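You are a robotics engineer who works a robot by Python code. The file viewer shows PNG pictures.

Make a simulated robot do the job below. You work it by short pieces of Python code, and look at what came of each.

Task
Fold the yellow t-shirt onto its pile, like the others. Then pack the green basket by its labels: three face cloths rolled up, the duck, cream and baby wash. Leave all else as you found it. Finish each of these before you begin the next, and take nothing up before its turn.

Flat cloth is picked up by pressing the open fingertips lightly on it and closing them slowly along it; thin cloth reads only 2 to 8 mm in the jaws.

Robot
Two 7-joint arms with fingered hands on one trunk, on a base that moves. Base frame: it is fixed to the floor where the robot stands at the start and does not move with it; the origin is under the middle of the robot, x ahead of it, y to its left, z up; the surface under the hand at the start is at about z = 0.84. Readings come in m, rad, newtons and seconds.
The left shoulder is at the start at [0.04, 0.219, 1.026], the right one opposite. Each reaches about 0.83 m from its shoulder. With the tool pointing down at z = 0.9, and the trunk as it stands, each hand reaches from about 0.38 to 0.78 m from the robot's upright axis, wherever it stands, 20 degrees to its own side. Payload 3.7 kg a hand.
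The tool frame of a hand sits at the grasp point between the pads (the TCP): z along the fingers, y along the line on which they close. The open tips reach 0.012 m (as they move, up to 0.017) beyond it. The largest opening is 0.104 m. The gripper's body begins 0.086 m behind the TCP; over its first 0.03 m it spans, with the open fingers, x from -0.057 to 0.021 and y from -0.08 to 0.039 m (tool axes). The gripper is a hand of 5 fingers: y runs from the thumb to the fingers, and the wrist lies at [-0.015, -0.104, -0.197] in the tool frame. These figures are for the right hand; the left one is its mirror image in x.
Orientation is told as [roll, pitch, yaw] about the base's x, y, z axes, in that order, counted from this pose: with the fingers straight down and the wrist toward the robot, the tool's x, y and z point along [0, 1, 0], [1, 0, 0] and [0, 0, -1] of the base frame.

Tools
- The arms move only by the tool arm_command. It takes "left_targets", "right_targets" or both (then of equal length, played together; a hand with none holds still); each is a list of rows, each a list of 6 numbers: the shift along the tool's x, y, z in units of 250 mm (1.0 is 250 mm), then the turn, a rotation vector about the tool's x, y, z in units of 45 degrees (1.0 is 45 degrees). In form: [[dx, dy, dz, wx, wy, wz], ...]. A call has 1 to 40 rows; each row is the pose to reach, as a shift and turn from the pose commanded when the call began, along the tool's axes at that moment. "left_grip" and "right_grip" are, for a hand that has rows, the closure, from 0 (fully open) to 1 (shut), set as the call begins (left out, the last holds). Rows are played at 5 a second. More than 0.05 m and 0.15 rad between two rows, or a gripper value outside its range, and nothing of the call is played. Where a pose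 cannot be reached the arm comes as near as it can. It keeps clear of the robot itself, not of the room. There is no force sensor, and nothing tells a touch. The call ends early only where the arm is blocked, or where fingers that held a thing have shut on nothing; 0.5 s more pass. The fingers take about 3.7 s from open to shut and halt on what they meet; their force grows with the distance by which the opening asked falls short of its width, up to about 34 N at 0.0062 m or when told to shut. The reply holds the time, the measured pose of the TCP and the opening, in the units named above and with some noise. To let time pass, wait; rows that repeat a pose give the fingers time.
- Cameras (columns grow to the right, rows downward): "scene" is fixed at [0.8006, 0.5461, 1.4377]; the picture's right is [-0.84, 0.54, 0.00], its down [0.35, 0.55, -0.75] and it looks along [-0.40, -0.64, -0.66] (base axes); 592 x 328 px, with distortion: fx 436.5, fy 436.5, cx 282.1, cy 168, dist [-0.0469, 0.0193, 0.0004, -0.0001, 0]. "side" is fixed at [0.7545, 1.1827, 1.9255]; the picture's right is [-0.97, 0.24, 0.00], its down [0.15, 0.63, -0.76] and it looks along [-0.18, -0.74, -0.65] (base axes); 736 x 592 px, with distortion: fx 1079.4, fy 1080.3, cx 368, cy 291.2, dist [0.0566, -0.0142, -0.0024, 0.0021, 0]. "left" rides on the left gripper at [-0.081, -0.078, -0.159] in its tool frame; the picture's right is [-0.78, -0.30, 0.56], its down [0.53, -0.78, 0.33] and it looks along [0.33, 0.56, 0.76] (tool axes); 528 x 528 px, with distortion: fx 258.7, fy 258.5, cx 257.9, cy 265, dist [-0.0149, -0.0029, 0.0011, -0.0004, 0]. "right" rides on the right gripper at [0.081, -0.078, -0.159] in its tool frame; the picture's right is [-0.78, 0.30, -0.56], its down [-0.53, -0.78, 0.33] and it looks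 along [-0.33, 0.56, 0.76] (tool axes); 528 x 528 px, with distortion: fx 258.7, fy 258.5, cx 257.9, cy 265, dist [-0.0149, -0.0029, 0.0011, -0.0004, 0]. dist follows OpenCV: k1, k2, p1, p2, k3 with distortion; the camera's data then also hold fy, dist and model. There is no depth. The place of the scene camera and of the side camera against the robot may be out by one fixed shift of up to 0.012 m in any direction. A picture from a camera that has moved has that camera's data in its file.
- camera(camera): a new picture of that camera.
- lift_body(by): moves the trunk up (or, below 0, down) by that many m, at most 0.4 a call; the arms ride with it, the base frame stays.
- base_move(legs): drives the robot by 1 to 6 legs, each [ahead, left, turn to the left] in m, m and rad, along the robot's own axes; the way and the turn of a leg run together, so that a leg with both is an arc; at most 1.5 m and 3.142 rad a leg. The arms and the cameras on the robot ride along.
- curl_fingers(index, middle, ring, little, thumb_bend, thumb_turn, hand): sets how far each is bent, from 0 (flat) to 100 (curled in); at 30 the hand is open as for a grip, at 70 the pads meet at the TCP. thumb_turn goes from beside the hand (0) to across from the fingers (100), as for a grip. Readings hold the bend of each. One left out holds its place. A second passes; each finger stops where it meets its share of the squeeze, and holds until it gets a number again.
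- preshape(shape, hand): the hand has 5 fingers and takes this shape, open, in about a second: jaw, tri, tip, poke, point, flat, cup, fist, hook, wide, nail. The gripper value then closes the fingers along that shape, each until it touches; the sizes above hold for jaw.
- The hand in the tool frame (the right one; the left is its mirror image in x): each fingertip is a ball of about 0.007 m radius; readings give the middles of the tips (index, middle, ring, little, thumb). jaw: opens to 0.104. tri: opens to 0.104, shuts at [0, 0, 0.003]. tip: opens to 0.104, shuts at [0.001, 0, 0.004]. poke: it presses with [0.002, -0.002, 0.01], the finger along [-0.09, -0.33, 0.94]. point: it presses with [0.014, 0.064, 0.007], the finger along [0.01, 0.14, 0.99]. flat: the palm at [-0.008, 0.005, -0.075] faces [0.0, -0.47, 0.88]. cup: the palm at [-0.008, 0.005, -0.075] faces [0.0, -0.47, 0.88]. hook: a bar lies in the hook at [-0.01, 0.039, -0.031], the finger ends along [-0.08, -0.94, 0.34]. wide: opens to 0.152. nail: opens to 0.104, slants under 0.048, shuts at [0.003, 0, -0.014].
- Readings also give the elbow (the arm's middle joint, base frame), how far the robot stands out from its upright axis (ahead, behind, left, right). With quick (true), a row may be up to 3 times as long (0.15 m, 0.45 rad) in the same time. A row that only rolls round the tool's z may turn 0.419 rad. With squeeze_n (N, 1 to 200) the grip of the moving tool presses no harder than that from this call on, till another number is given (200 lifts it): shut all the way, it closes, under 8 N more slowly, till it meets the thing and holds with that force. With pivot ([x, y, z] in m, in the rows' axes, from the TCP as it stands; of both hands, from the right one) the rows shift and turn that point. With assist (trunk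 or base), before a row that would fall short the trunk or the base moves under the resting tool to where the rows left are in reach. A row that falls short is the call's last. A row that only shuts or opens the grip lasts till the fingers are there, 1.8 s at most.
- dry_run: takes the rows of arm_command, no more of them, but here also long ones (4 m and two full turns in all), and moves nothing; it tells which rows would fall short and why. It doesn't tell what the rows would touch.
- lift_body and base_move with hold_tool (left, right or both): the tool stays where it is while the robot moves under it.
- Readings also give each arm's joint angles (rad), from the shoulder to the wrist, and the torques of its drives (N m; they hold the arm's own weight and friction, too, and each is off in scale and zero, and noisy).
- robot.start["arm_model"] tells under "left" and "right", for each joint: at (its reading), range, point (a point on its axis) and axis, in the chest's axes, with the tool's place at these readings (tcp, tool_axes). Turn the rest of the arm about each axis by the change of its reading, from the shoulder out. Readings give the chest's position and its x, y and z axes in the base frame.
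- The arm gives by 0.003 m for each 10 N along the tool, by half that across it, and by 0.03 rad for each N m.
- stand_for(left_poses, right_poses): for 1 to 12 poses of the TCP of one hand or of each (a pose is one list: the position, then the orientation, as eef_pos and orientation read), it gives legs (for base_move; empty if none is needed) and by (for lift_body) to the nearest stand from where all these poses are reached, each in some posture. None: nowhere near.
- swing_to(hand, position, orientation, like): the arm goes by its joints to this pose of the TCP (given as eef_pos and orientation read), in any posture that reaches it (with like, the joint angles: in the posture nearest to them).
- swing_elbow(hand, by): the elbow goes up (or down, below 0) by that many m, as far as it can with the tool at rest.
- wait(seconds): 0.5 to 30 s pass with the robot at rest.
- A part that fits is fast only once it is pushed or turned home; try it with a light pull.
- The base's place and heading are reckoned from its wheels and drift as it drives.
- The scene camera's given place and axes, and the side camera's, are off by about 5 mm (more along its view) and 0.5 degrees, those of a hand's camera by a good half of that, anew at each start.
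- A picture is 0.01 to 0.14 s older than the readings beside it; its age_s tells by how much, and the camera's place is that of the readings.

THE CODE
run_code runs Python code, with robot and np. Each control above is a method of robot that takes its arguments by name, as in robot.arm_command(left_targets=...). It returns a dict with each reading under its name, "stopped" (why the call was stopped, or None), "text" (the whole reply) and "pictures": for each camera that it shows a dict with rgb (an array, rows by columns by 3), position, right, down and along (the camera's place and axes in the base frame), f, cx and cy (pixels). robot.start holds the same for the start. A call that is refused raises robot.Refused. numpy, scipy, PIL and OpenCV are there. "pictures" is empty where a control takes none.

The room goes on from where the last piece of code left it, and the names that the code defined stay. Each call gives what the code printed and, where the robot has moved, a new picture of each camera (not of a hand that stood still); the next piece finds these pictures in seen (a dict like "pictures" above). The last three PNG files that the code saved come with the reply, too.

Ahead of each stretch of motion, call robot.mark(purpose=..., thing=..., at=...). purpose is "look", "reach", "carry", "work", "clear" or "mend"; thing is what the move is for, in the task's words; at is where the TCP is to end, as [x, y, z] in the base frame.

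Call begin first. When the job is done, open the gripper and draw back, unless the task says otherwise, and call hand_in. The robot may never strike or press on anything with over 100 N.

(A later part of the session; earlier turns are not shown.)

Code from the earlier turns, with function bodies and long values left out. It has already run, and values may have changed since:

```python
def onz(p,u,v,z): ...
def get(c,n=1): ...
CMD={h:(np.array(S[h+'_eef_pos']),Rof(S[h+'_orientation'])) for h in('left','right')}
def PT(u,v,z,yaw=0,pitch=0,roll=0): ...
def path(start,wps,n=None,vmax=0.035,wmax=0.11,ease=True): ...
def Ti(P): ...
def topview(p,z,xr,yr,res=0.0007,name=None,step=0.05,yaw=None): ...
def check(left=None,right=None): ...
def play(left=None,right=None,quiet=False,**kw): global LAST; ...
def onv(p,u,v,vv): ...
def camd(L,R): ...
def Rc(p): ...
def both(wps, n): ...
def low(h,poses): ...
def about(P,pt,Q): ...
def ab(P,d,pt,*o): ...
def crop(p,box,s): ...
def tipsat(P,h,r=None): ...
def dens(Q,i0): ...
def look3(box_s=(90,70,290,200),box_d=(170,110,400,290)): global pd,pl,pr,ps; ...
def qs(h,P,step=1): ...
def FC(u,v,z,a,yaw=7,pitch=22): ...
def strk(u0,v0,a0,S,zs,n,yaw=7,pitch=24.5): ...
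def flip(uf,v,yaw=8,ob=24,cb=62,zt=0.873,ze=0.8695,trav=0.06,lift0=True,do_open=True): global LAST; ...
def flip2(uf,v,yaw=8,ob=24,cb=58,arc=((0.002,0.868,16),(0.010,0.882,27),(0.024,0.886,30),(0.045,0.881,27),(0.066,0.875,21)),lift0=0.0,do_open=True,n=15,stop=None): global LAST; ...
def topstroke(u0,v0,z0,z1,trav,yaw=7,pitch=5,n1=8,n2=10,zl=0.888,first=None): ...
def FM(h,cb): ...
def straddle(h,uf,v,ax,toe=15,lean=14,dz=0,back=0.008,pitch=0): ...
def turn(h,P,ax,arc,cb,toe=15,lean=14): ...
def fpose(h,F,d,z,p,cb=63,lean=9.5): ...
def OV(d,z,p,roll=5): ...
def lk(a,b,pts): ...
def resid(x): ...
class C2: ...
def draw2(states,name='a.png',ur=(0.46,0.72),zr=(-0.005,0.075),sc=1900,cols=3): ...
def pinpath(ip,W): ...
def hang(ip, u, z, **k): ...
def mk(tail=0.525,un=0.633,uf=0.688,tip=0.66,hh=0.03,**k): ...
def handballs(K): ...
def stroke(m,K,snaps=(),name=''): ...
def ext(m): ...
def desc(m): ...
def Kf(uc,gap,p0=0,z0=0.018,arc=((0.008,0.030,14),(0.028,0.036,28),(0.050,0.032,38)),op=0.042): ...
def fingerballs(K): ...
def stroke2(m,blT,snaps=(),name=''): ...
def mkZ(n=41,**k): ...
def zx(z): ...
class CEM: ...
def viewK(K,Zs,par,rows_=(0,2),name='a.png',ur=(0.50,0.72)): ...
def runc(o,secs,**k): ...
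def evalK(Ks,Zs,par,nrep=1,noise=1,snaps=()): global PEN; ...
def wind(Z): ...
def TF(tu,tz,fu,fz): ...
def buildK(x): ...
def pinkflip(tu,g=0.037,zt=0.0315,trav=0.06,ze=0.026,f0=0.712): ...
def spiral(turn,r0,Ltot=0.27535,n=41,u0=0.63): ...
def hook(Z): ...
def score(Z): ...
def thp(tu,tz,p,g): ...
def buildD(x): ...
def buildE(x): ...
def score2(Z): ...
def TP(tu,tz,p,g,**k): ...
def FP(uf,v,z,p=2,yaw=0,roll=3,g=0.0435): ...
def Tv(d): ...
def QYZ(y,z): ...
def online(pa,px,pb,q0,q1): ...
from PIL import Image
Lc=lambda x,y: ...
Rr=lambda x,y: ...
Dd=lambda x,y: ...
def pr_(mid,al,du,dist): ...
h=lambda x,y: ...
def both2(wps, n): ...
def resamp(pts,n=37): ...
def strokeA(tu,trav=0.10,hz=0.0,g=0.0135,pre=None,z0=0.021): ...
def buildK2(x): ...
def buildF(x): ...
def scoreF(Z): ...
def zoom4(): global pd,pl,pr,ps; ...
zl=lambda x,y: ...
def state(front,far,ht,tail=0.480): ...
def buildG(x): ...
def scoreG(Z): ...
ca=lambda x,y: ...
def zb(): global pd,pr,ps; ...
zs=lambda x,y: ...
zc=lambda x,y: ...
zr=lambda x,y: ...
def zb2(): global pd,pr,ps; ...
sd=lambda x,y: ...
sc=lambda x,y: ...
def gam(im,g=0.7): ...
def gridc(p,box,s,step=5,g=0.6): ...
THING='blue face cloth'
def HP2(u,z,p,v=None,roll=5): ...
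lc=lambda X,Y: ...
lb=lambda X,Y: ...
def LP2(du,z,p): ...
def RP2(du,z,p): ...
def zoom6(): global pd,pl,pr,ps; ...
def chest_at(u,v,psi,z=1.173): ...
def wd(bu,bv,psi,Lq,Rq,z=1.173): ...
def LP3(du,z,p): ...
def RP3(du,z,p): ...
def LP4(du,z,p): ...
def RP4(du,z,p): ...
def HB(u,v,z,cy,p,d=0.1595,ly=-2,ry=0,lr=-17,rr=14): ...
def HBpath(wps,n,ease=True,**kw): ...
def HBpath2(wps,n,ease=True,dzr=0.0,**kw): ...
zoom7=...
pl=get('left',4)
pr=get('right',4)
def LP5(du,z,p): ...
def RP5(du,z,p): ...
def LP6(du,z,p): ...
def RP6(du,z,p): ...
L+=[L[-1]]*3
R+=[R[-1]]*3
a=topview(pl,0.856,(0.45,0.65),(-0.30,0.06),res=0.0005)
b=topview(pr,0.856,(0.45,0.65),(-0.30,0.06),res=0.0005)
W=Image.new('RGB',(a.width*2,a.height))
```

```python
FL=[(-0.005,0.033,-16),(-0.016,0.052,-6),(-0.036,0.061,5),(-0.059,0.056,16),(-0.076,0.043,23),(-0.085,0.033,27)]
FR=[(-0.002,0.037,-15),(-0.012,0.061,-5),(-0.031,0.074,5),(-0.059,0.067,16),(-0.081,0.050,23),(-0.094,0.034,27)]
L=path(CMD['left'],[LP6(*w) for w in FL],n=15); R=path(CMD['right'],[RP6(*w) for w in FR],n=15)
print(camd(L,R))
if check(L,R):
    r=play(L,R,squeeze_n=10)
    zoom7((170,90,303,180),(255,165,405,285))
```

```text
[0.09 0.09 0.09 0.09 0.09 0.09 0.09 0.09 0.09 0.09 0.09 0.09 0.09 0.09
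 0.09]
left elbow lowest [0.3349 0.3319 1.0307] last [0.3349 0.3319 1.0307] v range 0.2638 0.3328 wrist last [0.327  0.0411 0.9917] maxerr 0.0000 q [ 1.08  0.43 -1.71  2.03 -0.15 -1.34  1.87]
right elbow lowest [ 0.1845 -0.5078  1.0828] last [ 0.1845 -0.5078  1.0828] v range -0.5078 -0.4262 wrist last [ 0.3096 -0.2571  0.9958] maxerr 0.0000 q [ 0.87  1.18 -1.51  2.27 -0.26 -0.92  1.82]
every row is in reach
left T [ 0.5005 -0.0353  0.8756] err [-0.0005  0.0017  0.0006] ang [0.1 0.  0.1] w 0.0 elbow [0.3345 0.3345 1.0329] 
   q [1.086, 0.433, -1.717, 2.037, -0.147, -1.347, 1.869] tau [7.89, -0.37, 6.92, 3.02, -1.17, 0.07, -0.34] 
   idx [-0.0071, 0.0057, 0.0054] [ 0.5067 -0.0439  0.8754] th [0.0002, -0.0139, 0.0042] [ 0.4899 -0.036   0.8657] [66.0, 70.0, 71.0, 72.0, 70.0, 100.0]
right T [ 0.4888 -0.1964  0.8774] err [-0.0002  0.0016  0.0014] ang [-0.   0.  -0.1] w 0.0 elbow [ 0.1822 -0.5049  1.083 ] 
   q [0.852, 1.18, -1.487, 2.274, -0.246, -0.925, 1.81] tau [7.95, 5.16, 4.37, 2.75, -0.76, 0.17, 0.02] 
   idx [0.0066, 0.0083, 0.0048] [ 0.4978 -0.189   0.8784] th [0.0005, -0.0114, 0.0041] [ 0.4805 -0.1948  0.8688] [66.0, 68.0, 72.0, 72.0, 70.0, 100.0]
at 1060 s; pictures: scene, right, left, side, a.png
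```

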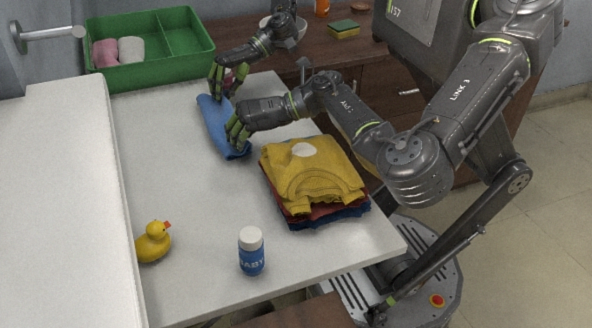

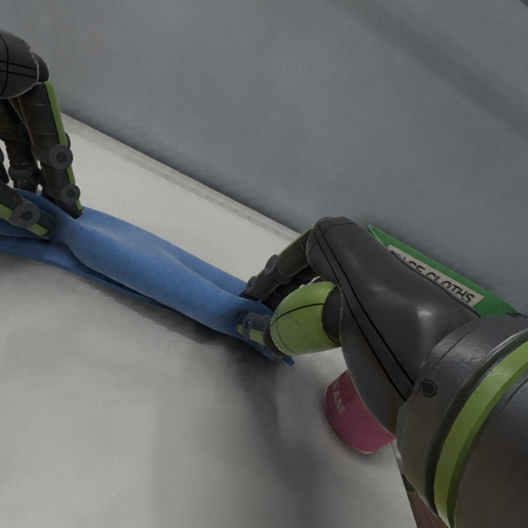

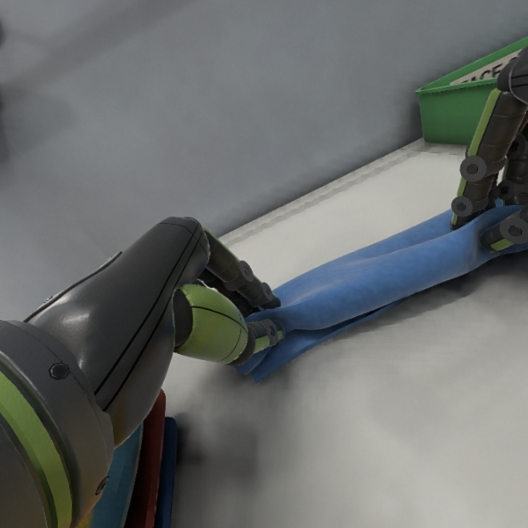

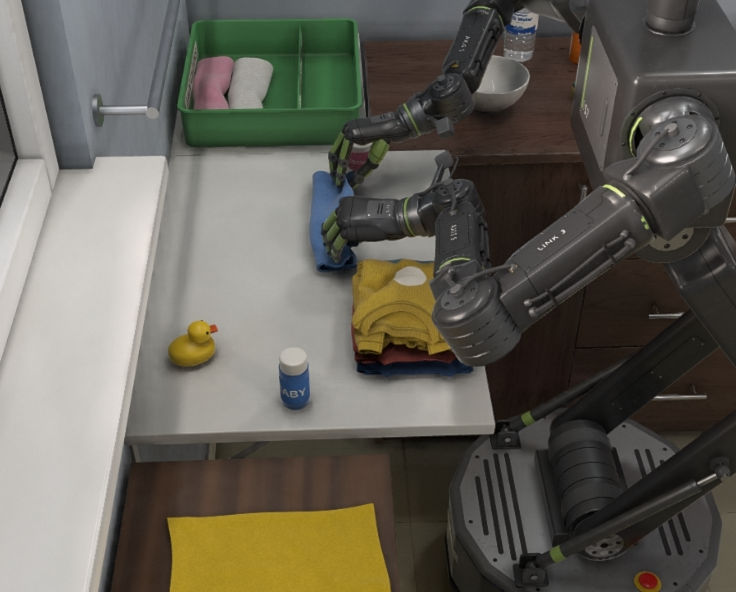

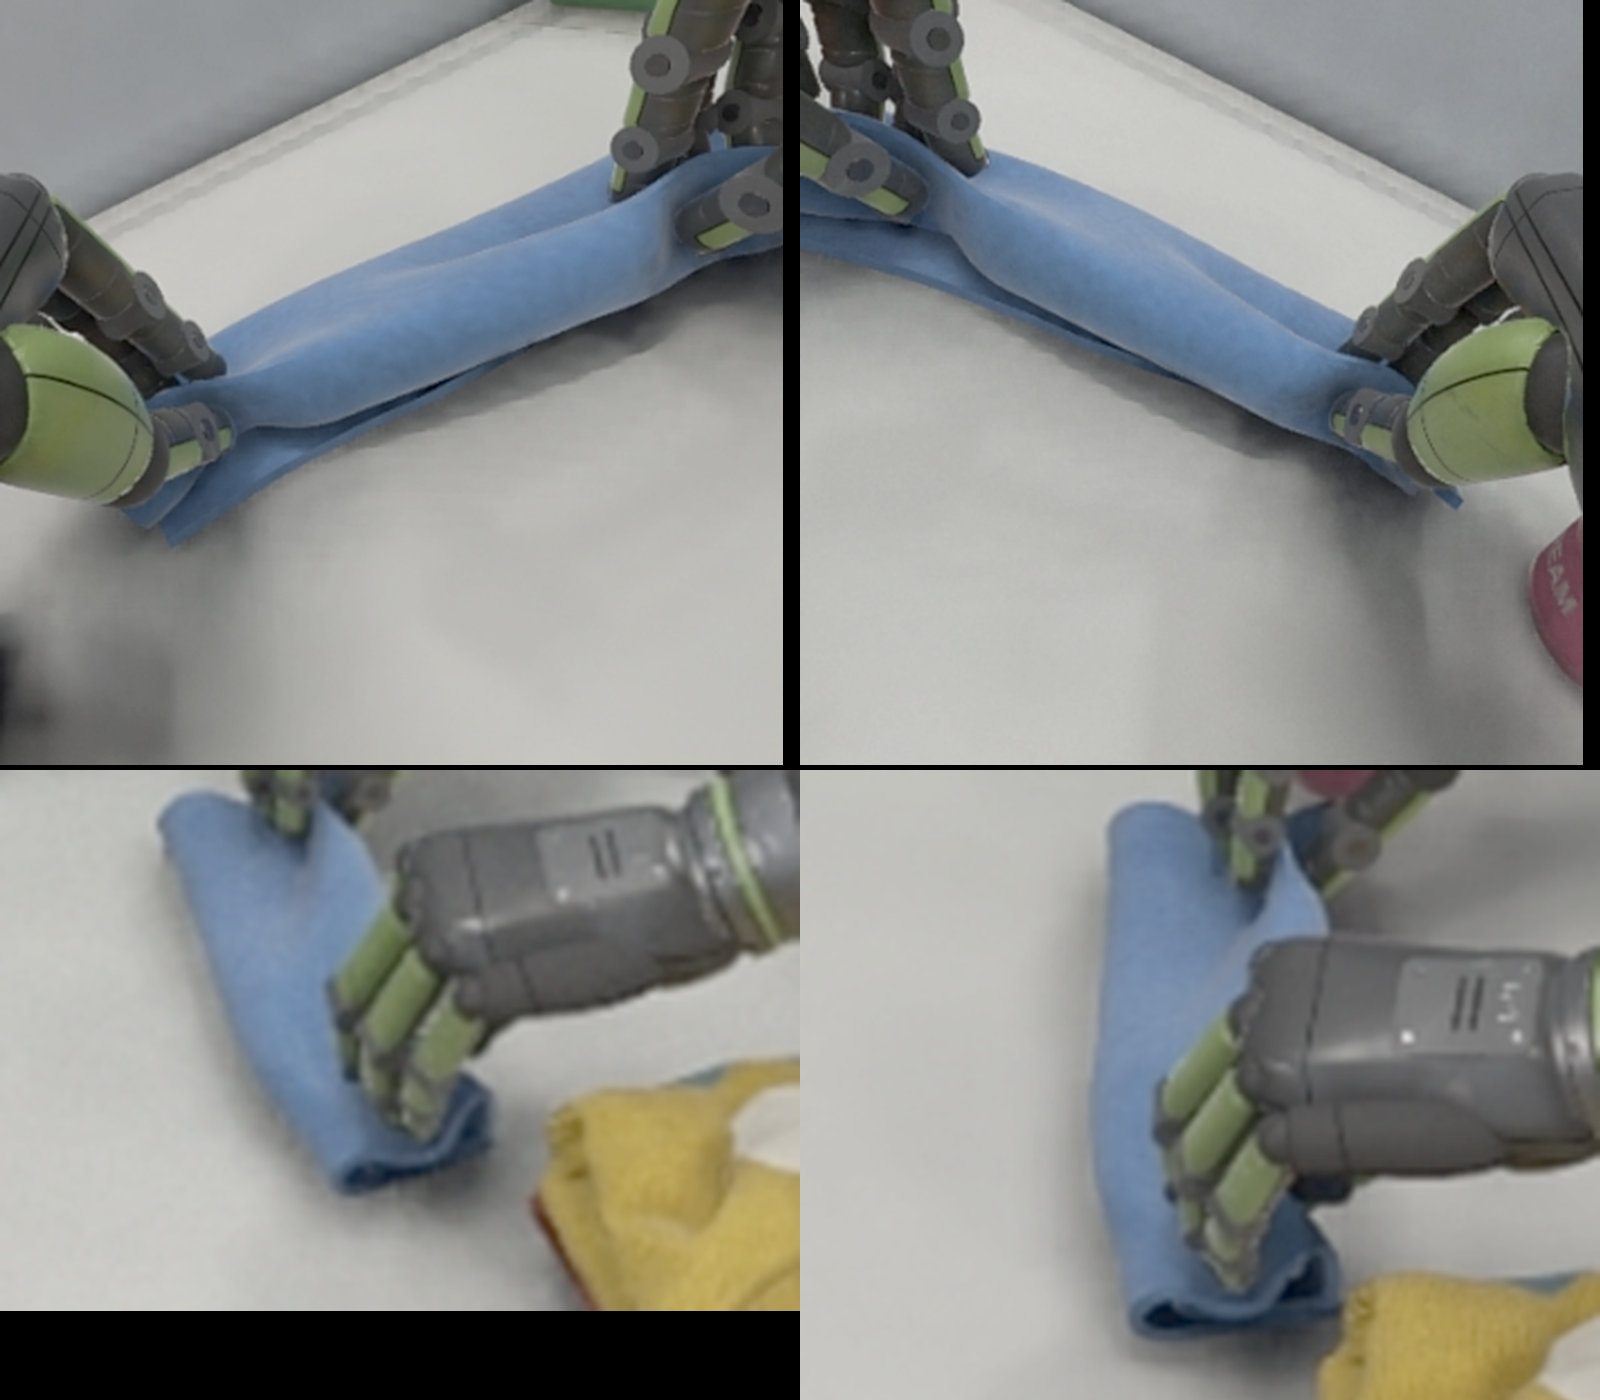

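```python
L=path(CMD['left'],[LP6(-0.092,0.032,22),LP6(-0.100,0.033,17)],n=6,ease=False); R=path(CMD['right'],[RP6(-0.100,0.033,22),RP6(-0.108,0.034,17)],n=6,ease=False)
L+=path(L[-1],[LP6(-0.102,0.052,12),LP6(-0.086,0.065,0),LP6(-0.064,0.060,-12)],n=9); R+=path(R[-1],[RP6(-0.110,0.054,12),RP6(-0.090,0.067,0),RP6(-0.062,0.062,-12)],n=9)
robot.mark(purpose='reach',thing=THING,at=[float(x) for x in RP6(-0.056,0.022,-17)[0]])
if check(L,R):
    r=play(L,R,left_grip=0.62,right_grip=0.62,squeeze_n=10)
    zoom7((170,90,303,180),(255,165,405,285))
    a=topview(pl,0.86,(0.41,0.61),(-0.30,0.06),res=0.0005); b=topview(pr,0.86,(0.41,0.61),(-0.30,0.06),res=0.0005)
    W=Image.new('RGB',(a.width*2,a.height)); W.paste(a,(0,0)); W.paste(b,(a.width,0)); gam(W).save('t.png')
```

```text
left elbow lowest [0.3351 0.3318 1.0351] last [0.3658 0.3148 1.0959] v range 0.3148 0.3332 wrist last [0.4607 0.0372 1.1039] maxerr 0.0000 q [ 1.3   0.38 -1.46  1.71  0.95 -1.26  1.45]
right elbow lowest [ 0.1835 -0.5078  1.0837] last [ 0.261  -0.4768  1.1287] v range -0.5112 -0.4768 wrist last [ 0.4567 -0.2591  1.1094] maxerr 0.0000 q [ 1.33  0.99 -1.47  1.9   1.15 -1.09  1.1 ]
every row is in reach
left T [ 0.5223 -0.0357  0.9021] err [0.0003 0.0013 0.0001] ang [-0.  -0.  -0.1] w 0.0396 elbow [0.3653 0.3185 1.0941] 
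   q [1.299, 0.38, -1.449, 1.721, 0.951, -1.265, 1.456] tau [9.36, 0.1, 7.81, 2.24, -0.64, 0.39, -0.24] 
   idx [-0.0058, 0.0267, 0.0042] [ 0.5477 -0.0434  0.8943] th [0.0002, -0.028, 0.0034] [ 0.4942 -0.0355  0.9047] [55.0, 55.0, 54.0, 55.0, 55.0, 100.0]
right T [ 0.521  -0.1965  0.9052] err [-0.      0.0015  0.0012] ang [ 0.  -0.1 -0. ] w 0.0374 elbow [ 0.2594 -0.4764  1.1341] 
   q [1.354, 1.002, -1.497, 1.915, 1.157, -1.084, 1.112] tau [11.09, 2.6, 6.04, 0.75, -0.4, 0.65, 0.08] 
   idx [0.0054, 0.0279, 0.0029] [ 0.548 -0.191  0.898] th [-0.0005, -0.0277, 0.0028] [ 0.4933 -0.1958  0.9081] [55.0, 55.0, 55.0, 55.0, 56.0, 100.0]
at 1063 s; pictures: scene, right, left, side, a.png, t.png
```

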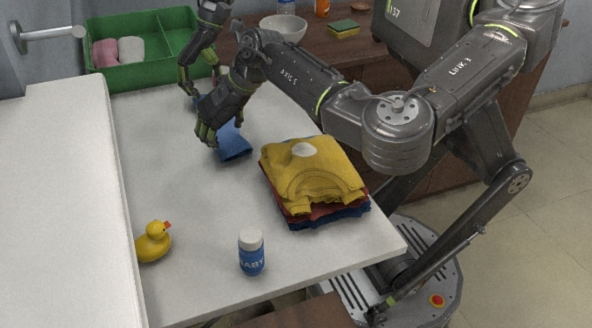

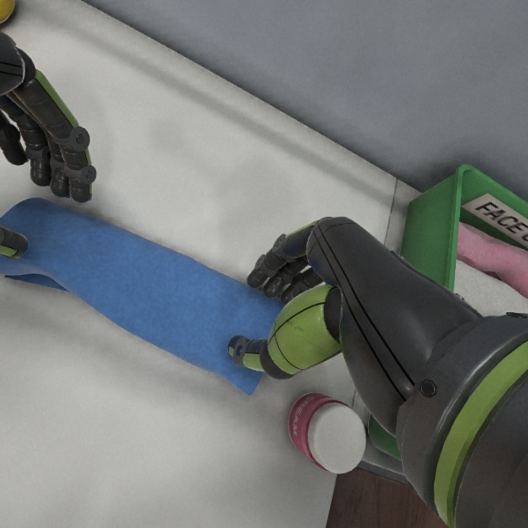

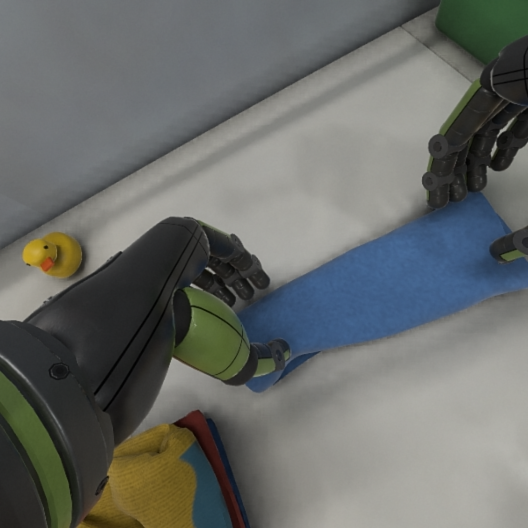

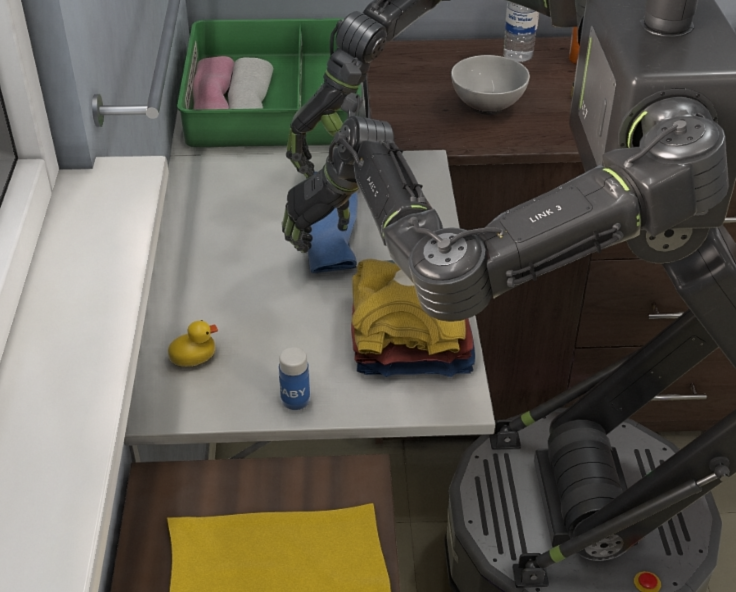

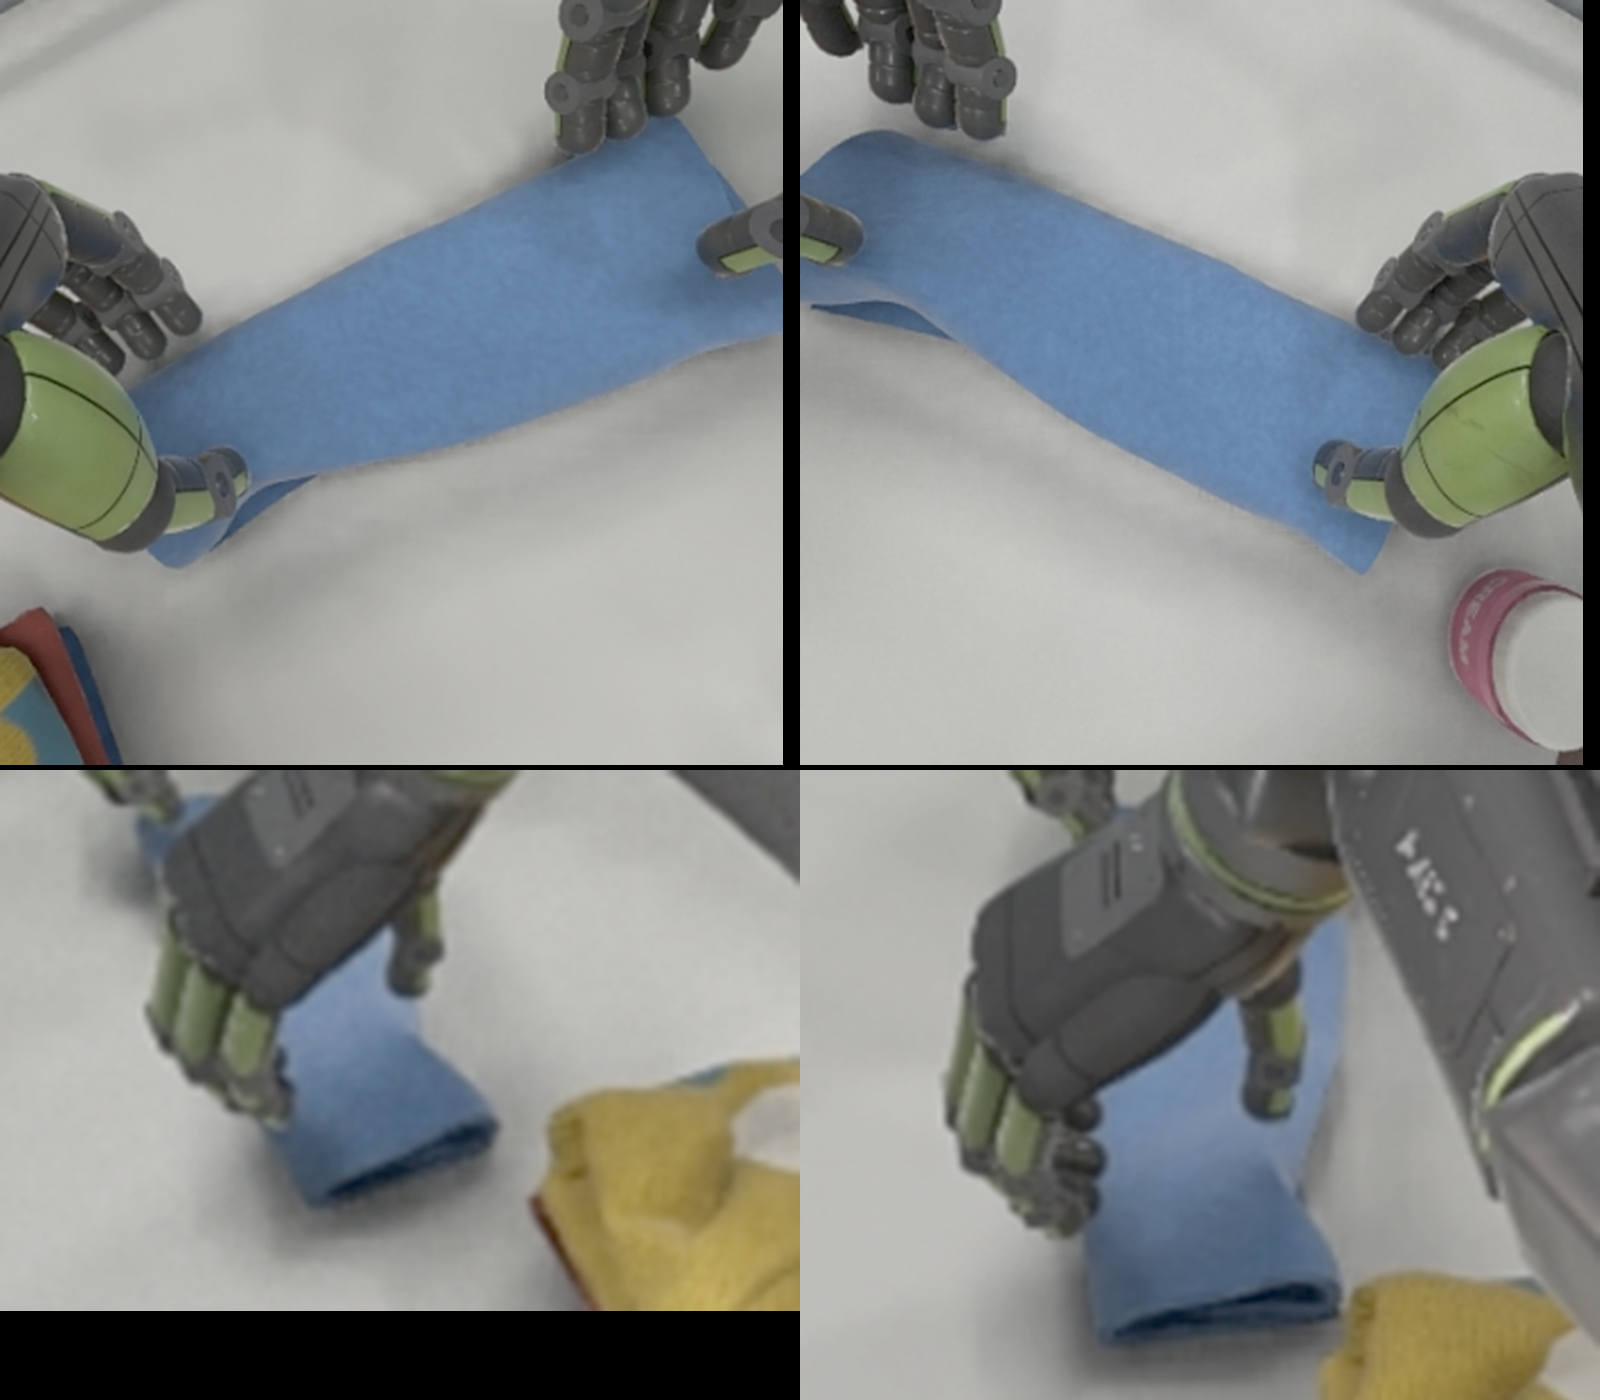

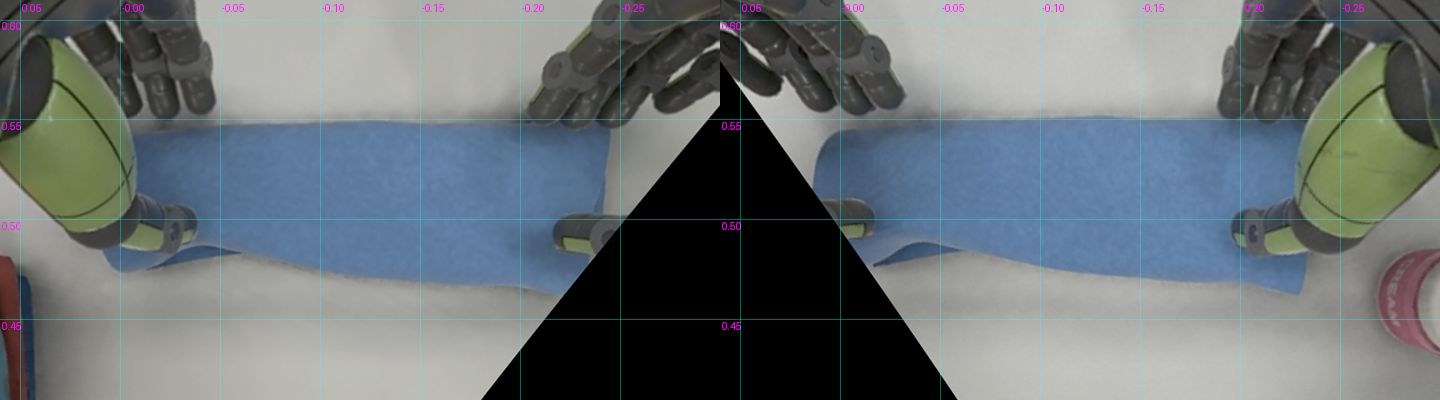

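```python
ps=get('scene',8); pd=get('side',8)
W=Image.new('RGB',(1600,1300))
W.paste(crop(ps,(210,135,260,170),16),(0,0)); W.paste(crop(pd,(300,245,364,285),12.5),(800,0))
W.paste(crop(ps,(75,0,225,100),5.33),(0,620)); W.paste(crop(pd,(170,10,375,160),3.9),(800,620))
gam(W,0.55).save('a.png')
```

```text
at 1063 s; pictures: a.png
```

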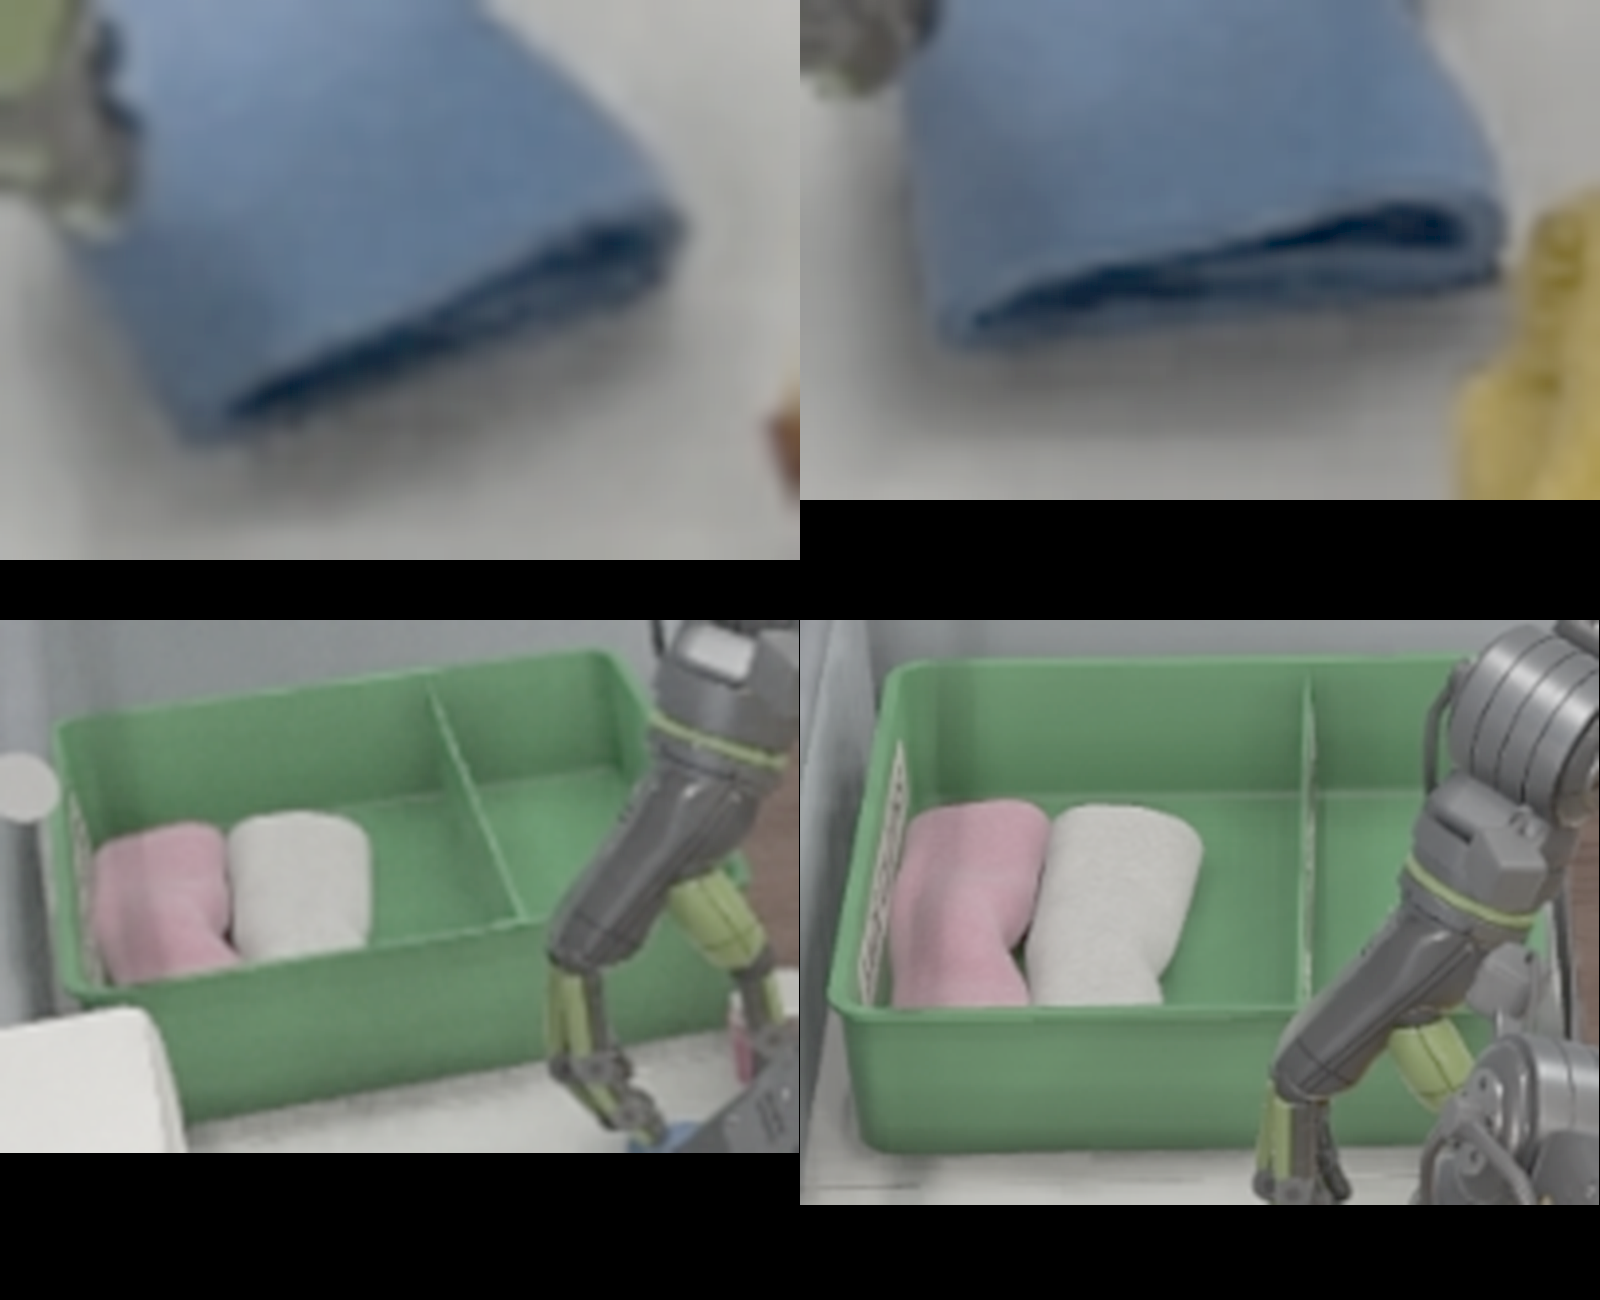

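```python
print('chest disc',Ti(onv(pd,668,240,0.09)) if True else 0, Ti(onv(pd,668,262,0.09)), 'chest front low',Ti(onv(pd,580,150,0.10)),Ti(onv(pd,605,205,0.10)))
print('bottle',Ti(onz(pd,519,58,0.82)),'orange',Ti(onz(pd,577,58,0.82)),Ti(onz(ps,322,14,0.82)))
for st in [(0.19,-0.045,-22),(0.20,-0.05,-22),(0.21,-0.055,-24),(0.20,-0.05,-27)]:
    print(st,[wd(*st,PT(u,-0.457,0.888,ly,p,-17),PT(u,-0.612,0.888,ry,p,14)) for u,p,ly,ry in [(0.60,0,-8,-4),(0.635,-10,-8,-4),(0.635,0,-8,-4),(0.645,-5,-8,-4)]])
im=gam(Image.fromarray(pd['rgb'].astype(np.uint8)).resize((1472,1184)),0.7); im.save('a.png')
```

```text
chest disc [0.009  0.0929 0.9579] [0.0017 0.0914 0.9168] chest front low [0.1549 0.1319 1.1225] [0.1089 0.1228 1.0306]
bottle [ 0.1145 -0.7079  0.82  ] orange [-0.0055 -0.702   0.82  ] [-0.0195 -0.7064  0.82  ]
(0.19, -0.045, -22) [[0.559, 0.538], [0.588, 0.584], [0.572, 0.561], [0.584, 0.579]]
(0.2, -0.05, -22) [[0.551, 0.528], [0.579, 0.574], [0.564, 0.551], [0.575, 0.569]]
(0.21, -0.055, -24) [[0.537, 0.524], [0.564, 0.57], [0.549, 0.547], [0.56, 0.565]]
(0.2, -0.05, -27) [[0.535, 0.544], [0.562, 0.59], [0.547, 0.567], [0.558, 0.585]]
at 1063 s; pictures: a.png
```

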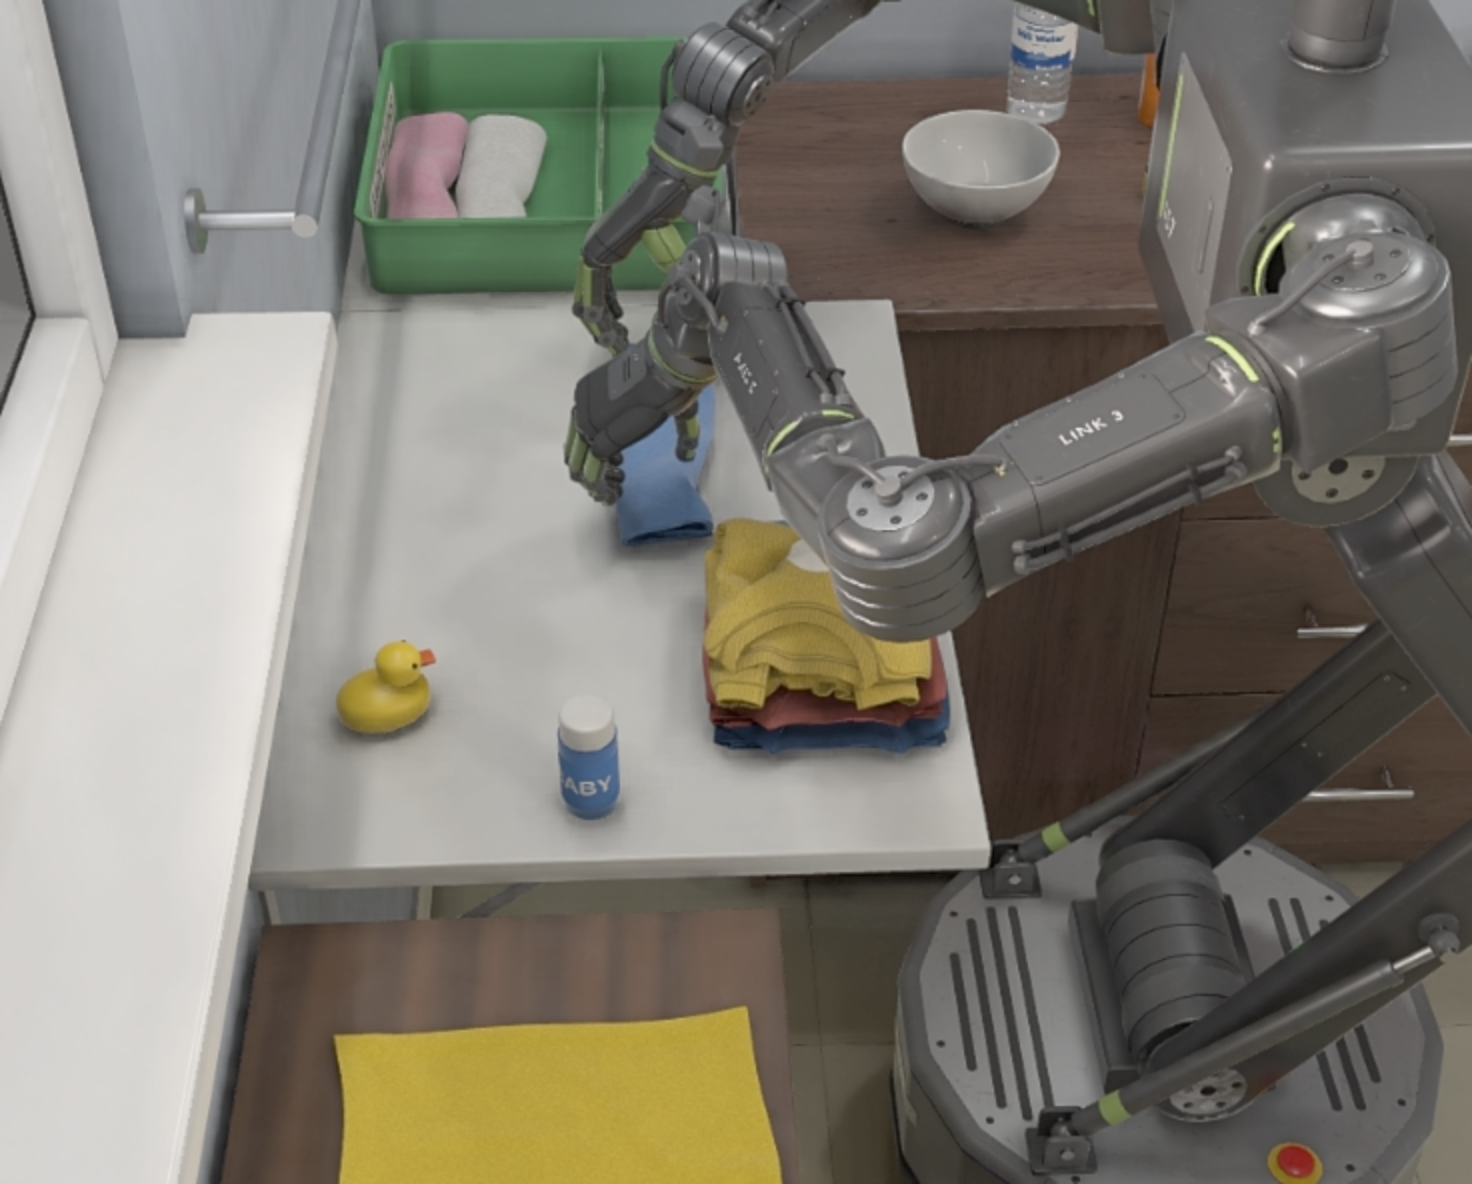

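```python
uL6,vL6=0.5325,-0.040; uR6,vR6=0.529,-0.198
L=path(CMD['left'],[LP6(0.002,0.040,-16),LP6(0,0.0215,-18)],n=7); R=path(CMD['right'],[RP6(0.002,0.041,-14),RP6(0,0.0205,-14)],n=7)
print(camd(L,R))
r=play(L,R,left_grip=0.62,right_grip=0.55,squeeze_n=10)
print(tipsat(CMD['left'],'left')); print(tipsat(CMD['right'],'right'))
zoom7((170,90,303,180),(255,165,405,285))
```

```text
[0.09 0.09 0.09 0.09 0.09 0.09 0.09]
left T [ 0.5337 -0.0382  0.865 ] err [0.0012 0.0018 0.0015] ang [-0.2 -0.1 -0.2] w 0.0396 elbow [0.3652 0.3018 1.078 ] 
   q [1.248, 0.328, -1.449, 1.546, 1.03, -1.215, 1.339] tau [8.67, -0.86, 6.1, 2.15, 0.06, 0.26, -0.28] 
   idx [-0.0058, 0.0267, 0.0042] [ 0.5581 -0.0459  0.8546] th [0.0002, -0.028, 0.0034] [ 0.506  -0.0379  0.8704] [55.0, 55.0, 55.0, 55.0, 55.0, 100.0]
right T [ 0.5293 -0.1966  0.8652] err [0.0003 0.0014 0.0027] ang [ 0.  -0.2 -0. ] w 0.0462 elbow [ 0.2686 -0.4665  1.1181] 
   q [1.283, 0.953, -1.517, 1.813, 1.141, -1.025, 1.075] tau [10.3, 2.16, 4.92, 1.04, -0.06, 0.46, 0.1] 
   idx [0.0062, 0.0311, 0.0046] [ 0.559  -0.1899  0.8549] th [0.0, -0.0311, 0.0026] [ 0.4985 -0.1954  0.8702] [52.0, 52.0, 53.0, 52.0, 53.0, 100.0]
[[ 0.5569 -0.0476  0.853 ]
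 [ 0.5554 -0.0307  0.8487]
 [ 0.557  -0.0142  0.8472]
 [ 0.5611  0.0044  0.8541]
 [ 0.5048 -0.0398  0.869 ]]
[[ 0.5586 -0.1914  0.8521]
 [ 0.557  -0.2081  0.8493]
 [ 0.5563 -0.2246  0.8486]
 [ 0.559  -0.2432  0.8565]
 [ 0.4982 -0.1968  0.8676]]
at 1065 s; pictures: scene, right, left, side, a.png
```

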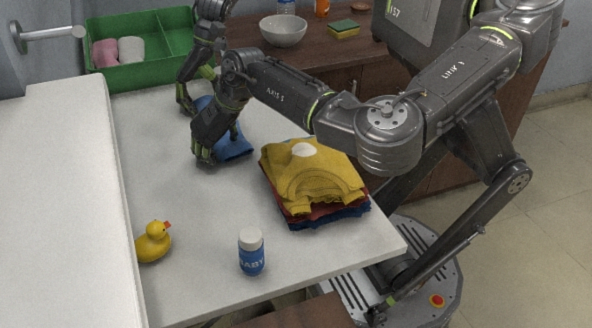

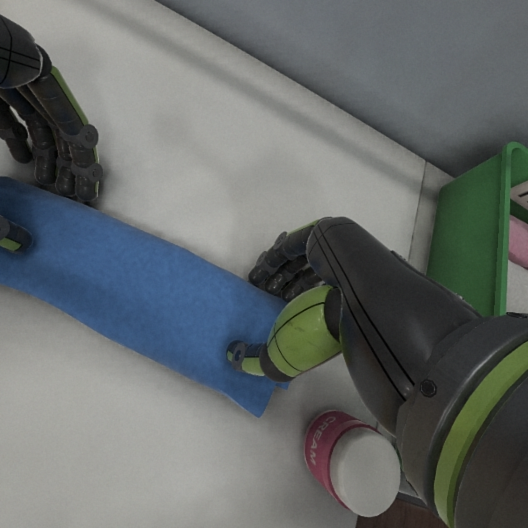

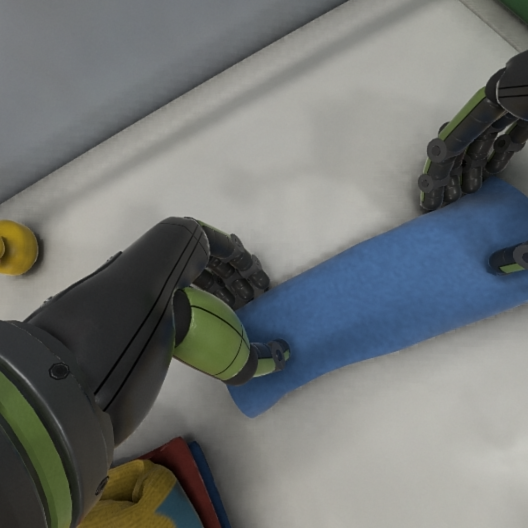

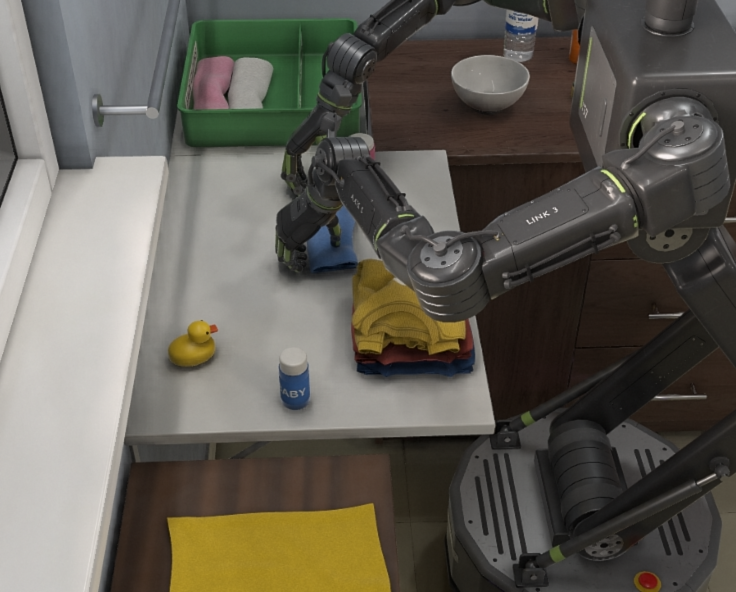

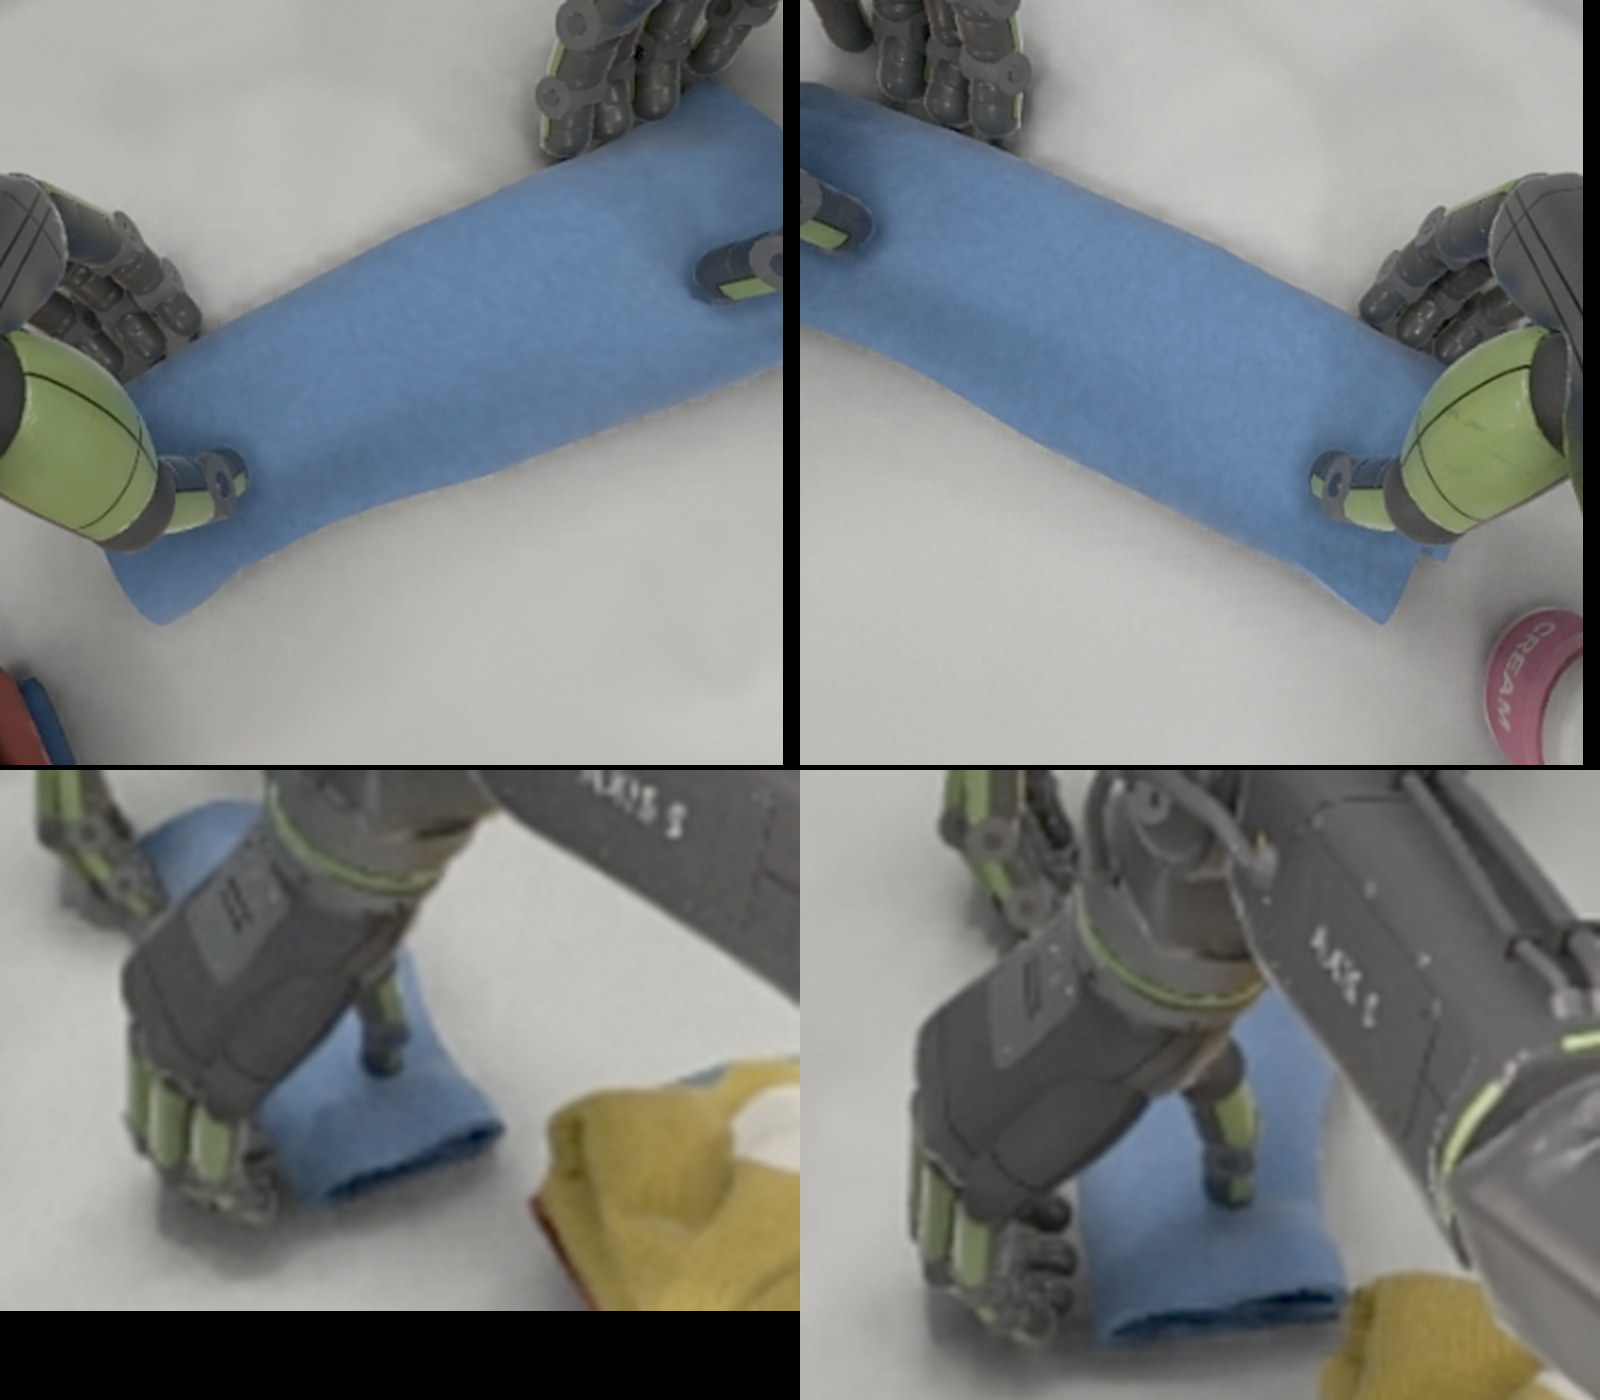

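```python
L=path(CMD['left'],[LP6(-0.002,0.0185,-19),LP6(-0.005,0.0175,-25)],n=6,ease=False); L+=[L[-1]]*3
R=path(CMD['right'],[RP6(-0.002,0.018,-16),RP6(-0.005,0.0172,-24)],n=6,ease=False); R+=[R[-1]]*3
r=play(L,R,left_grip=1,right_grip=1,squeeze_n=12)
print(r['left_fingertips'],r['right_fingertips'])
zoom7((170,90,303,180),(255,165,405,285))
```

```text
left T [ 0.5279 -0.0385  0.8597] err [0.0004 0.0015 0.0002] ang [-0.1  0.   0.1] w 0.0 elbow [0.3684 0.2923 1.0759] 
   q [1.243, 0.293, -1.424, 1.449, 1.159, -1.26, 1.262] tau [9.49, -0.07, 6.82, 1.88, -0.31, 0.14, -0.3] 
   idx [-0.0066, 0.0048, 0.0037] [ 0.5313 -0.0461  0.8562] th [-0.0006, -0.0173, 0.004] [ 0.5106 -0.0397  0.8637] [70.0, 70.0, 72.0, 72.0, 67.0, 100.0]
right T [ 0.5239 -0.1963  0.8603] err [-0.0001  0.0017  0.0011] ang [-0.1  0.   0.1] w 0.0007 elbow [ 0.2848 -0.4521  1.1169] 
   q [1.304, 0.883, -1.51, 1.677, 1.339, -1.138, 0.955] tau [11.8, 2.37, 5.2, 0.58, -0.09, 0.18, -0.01] 
   idx [0.0071, 0.0042, 0.0047] [ 0.5267 -0.1883  0.856 ] th [-0.0004, -0.0212, 0.0037] [ 0.503  -0.1955  0.8656] [69.0, 70.0, 71.0, 72.0, 66.0, 100.0]
[[-0.0066, 0.0048, 0.0037], [0.0106, 0.0049, 0.0045], [0.0281, 0.0007, 0.0006], [0.0427, 0.0021, -0.0121], [-0.0006, -0.0173, 0.004]] [[0.0071, 0.0042, 0.0047], [-0.0116, 0.0049, 0.0052], [-0.0274, 0.0014, 0.0011], [-0.0428, 0.0013, -0.0117], [-0.0004, -0.0212, 0.0037]]
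at 1068 s; pictures: scene, right, left, side, a.png
```

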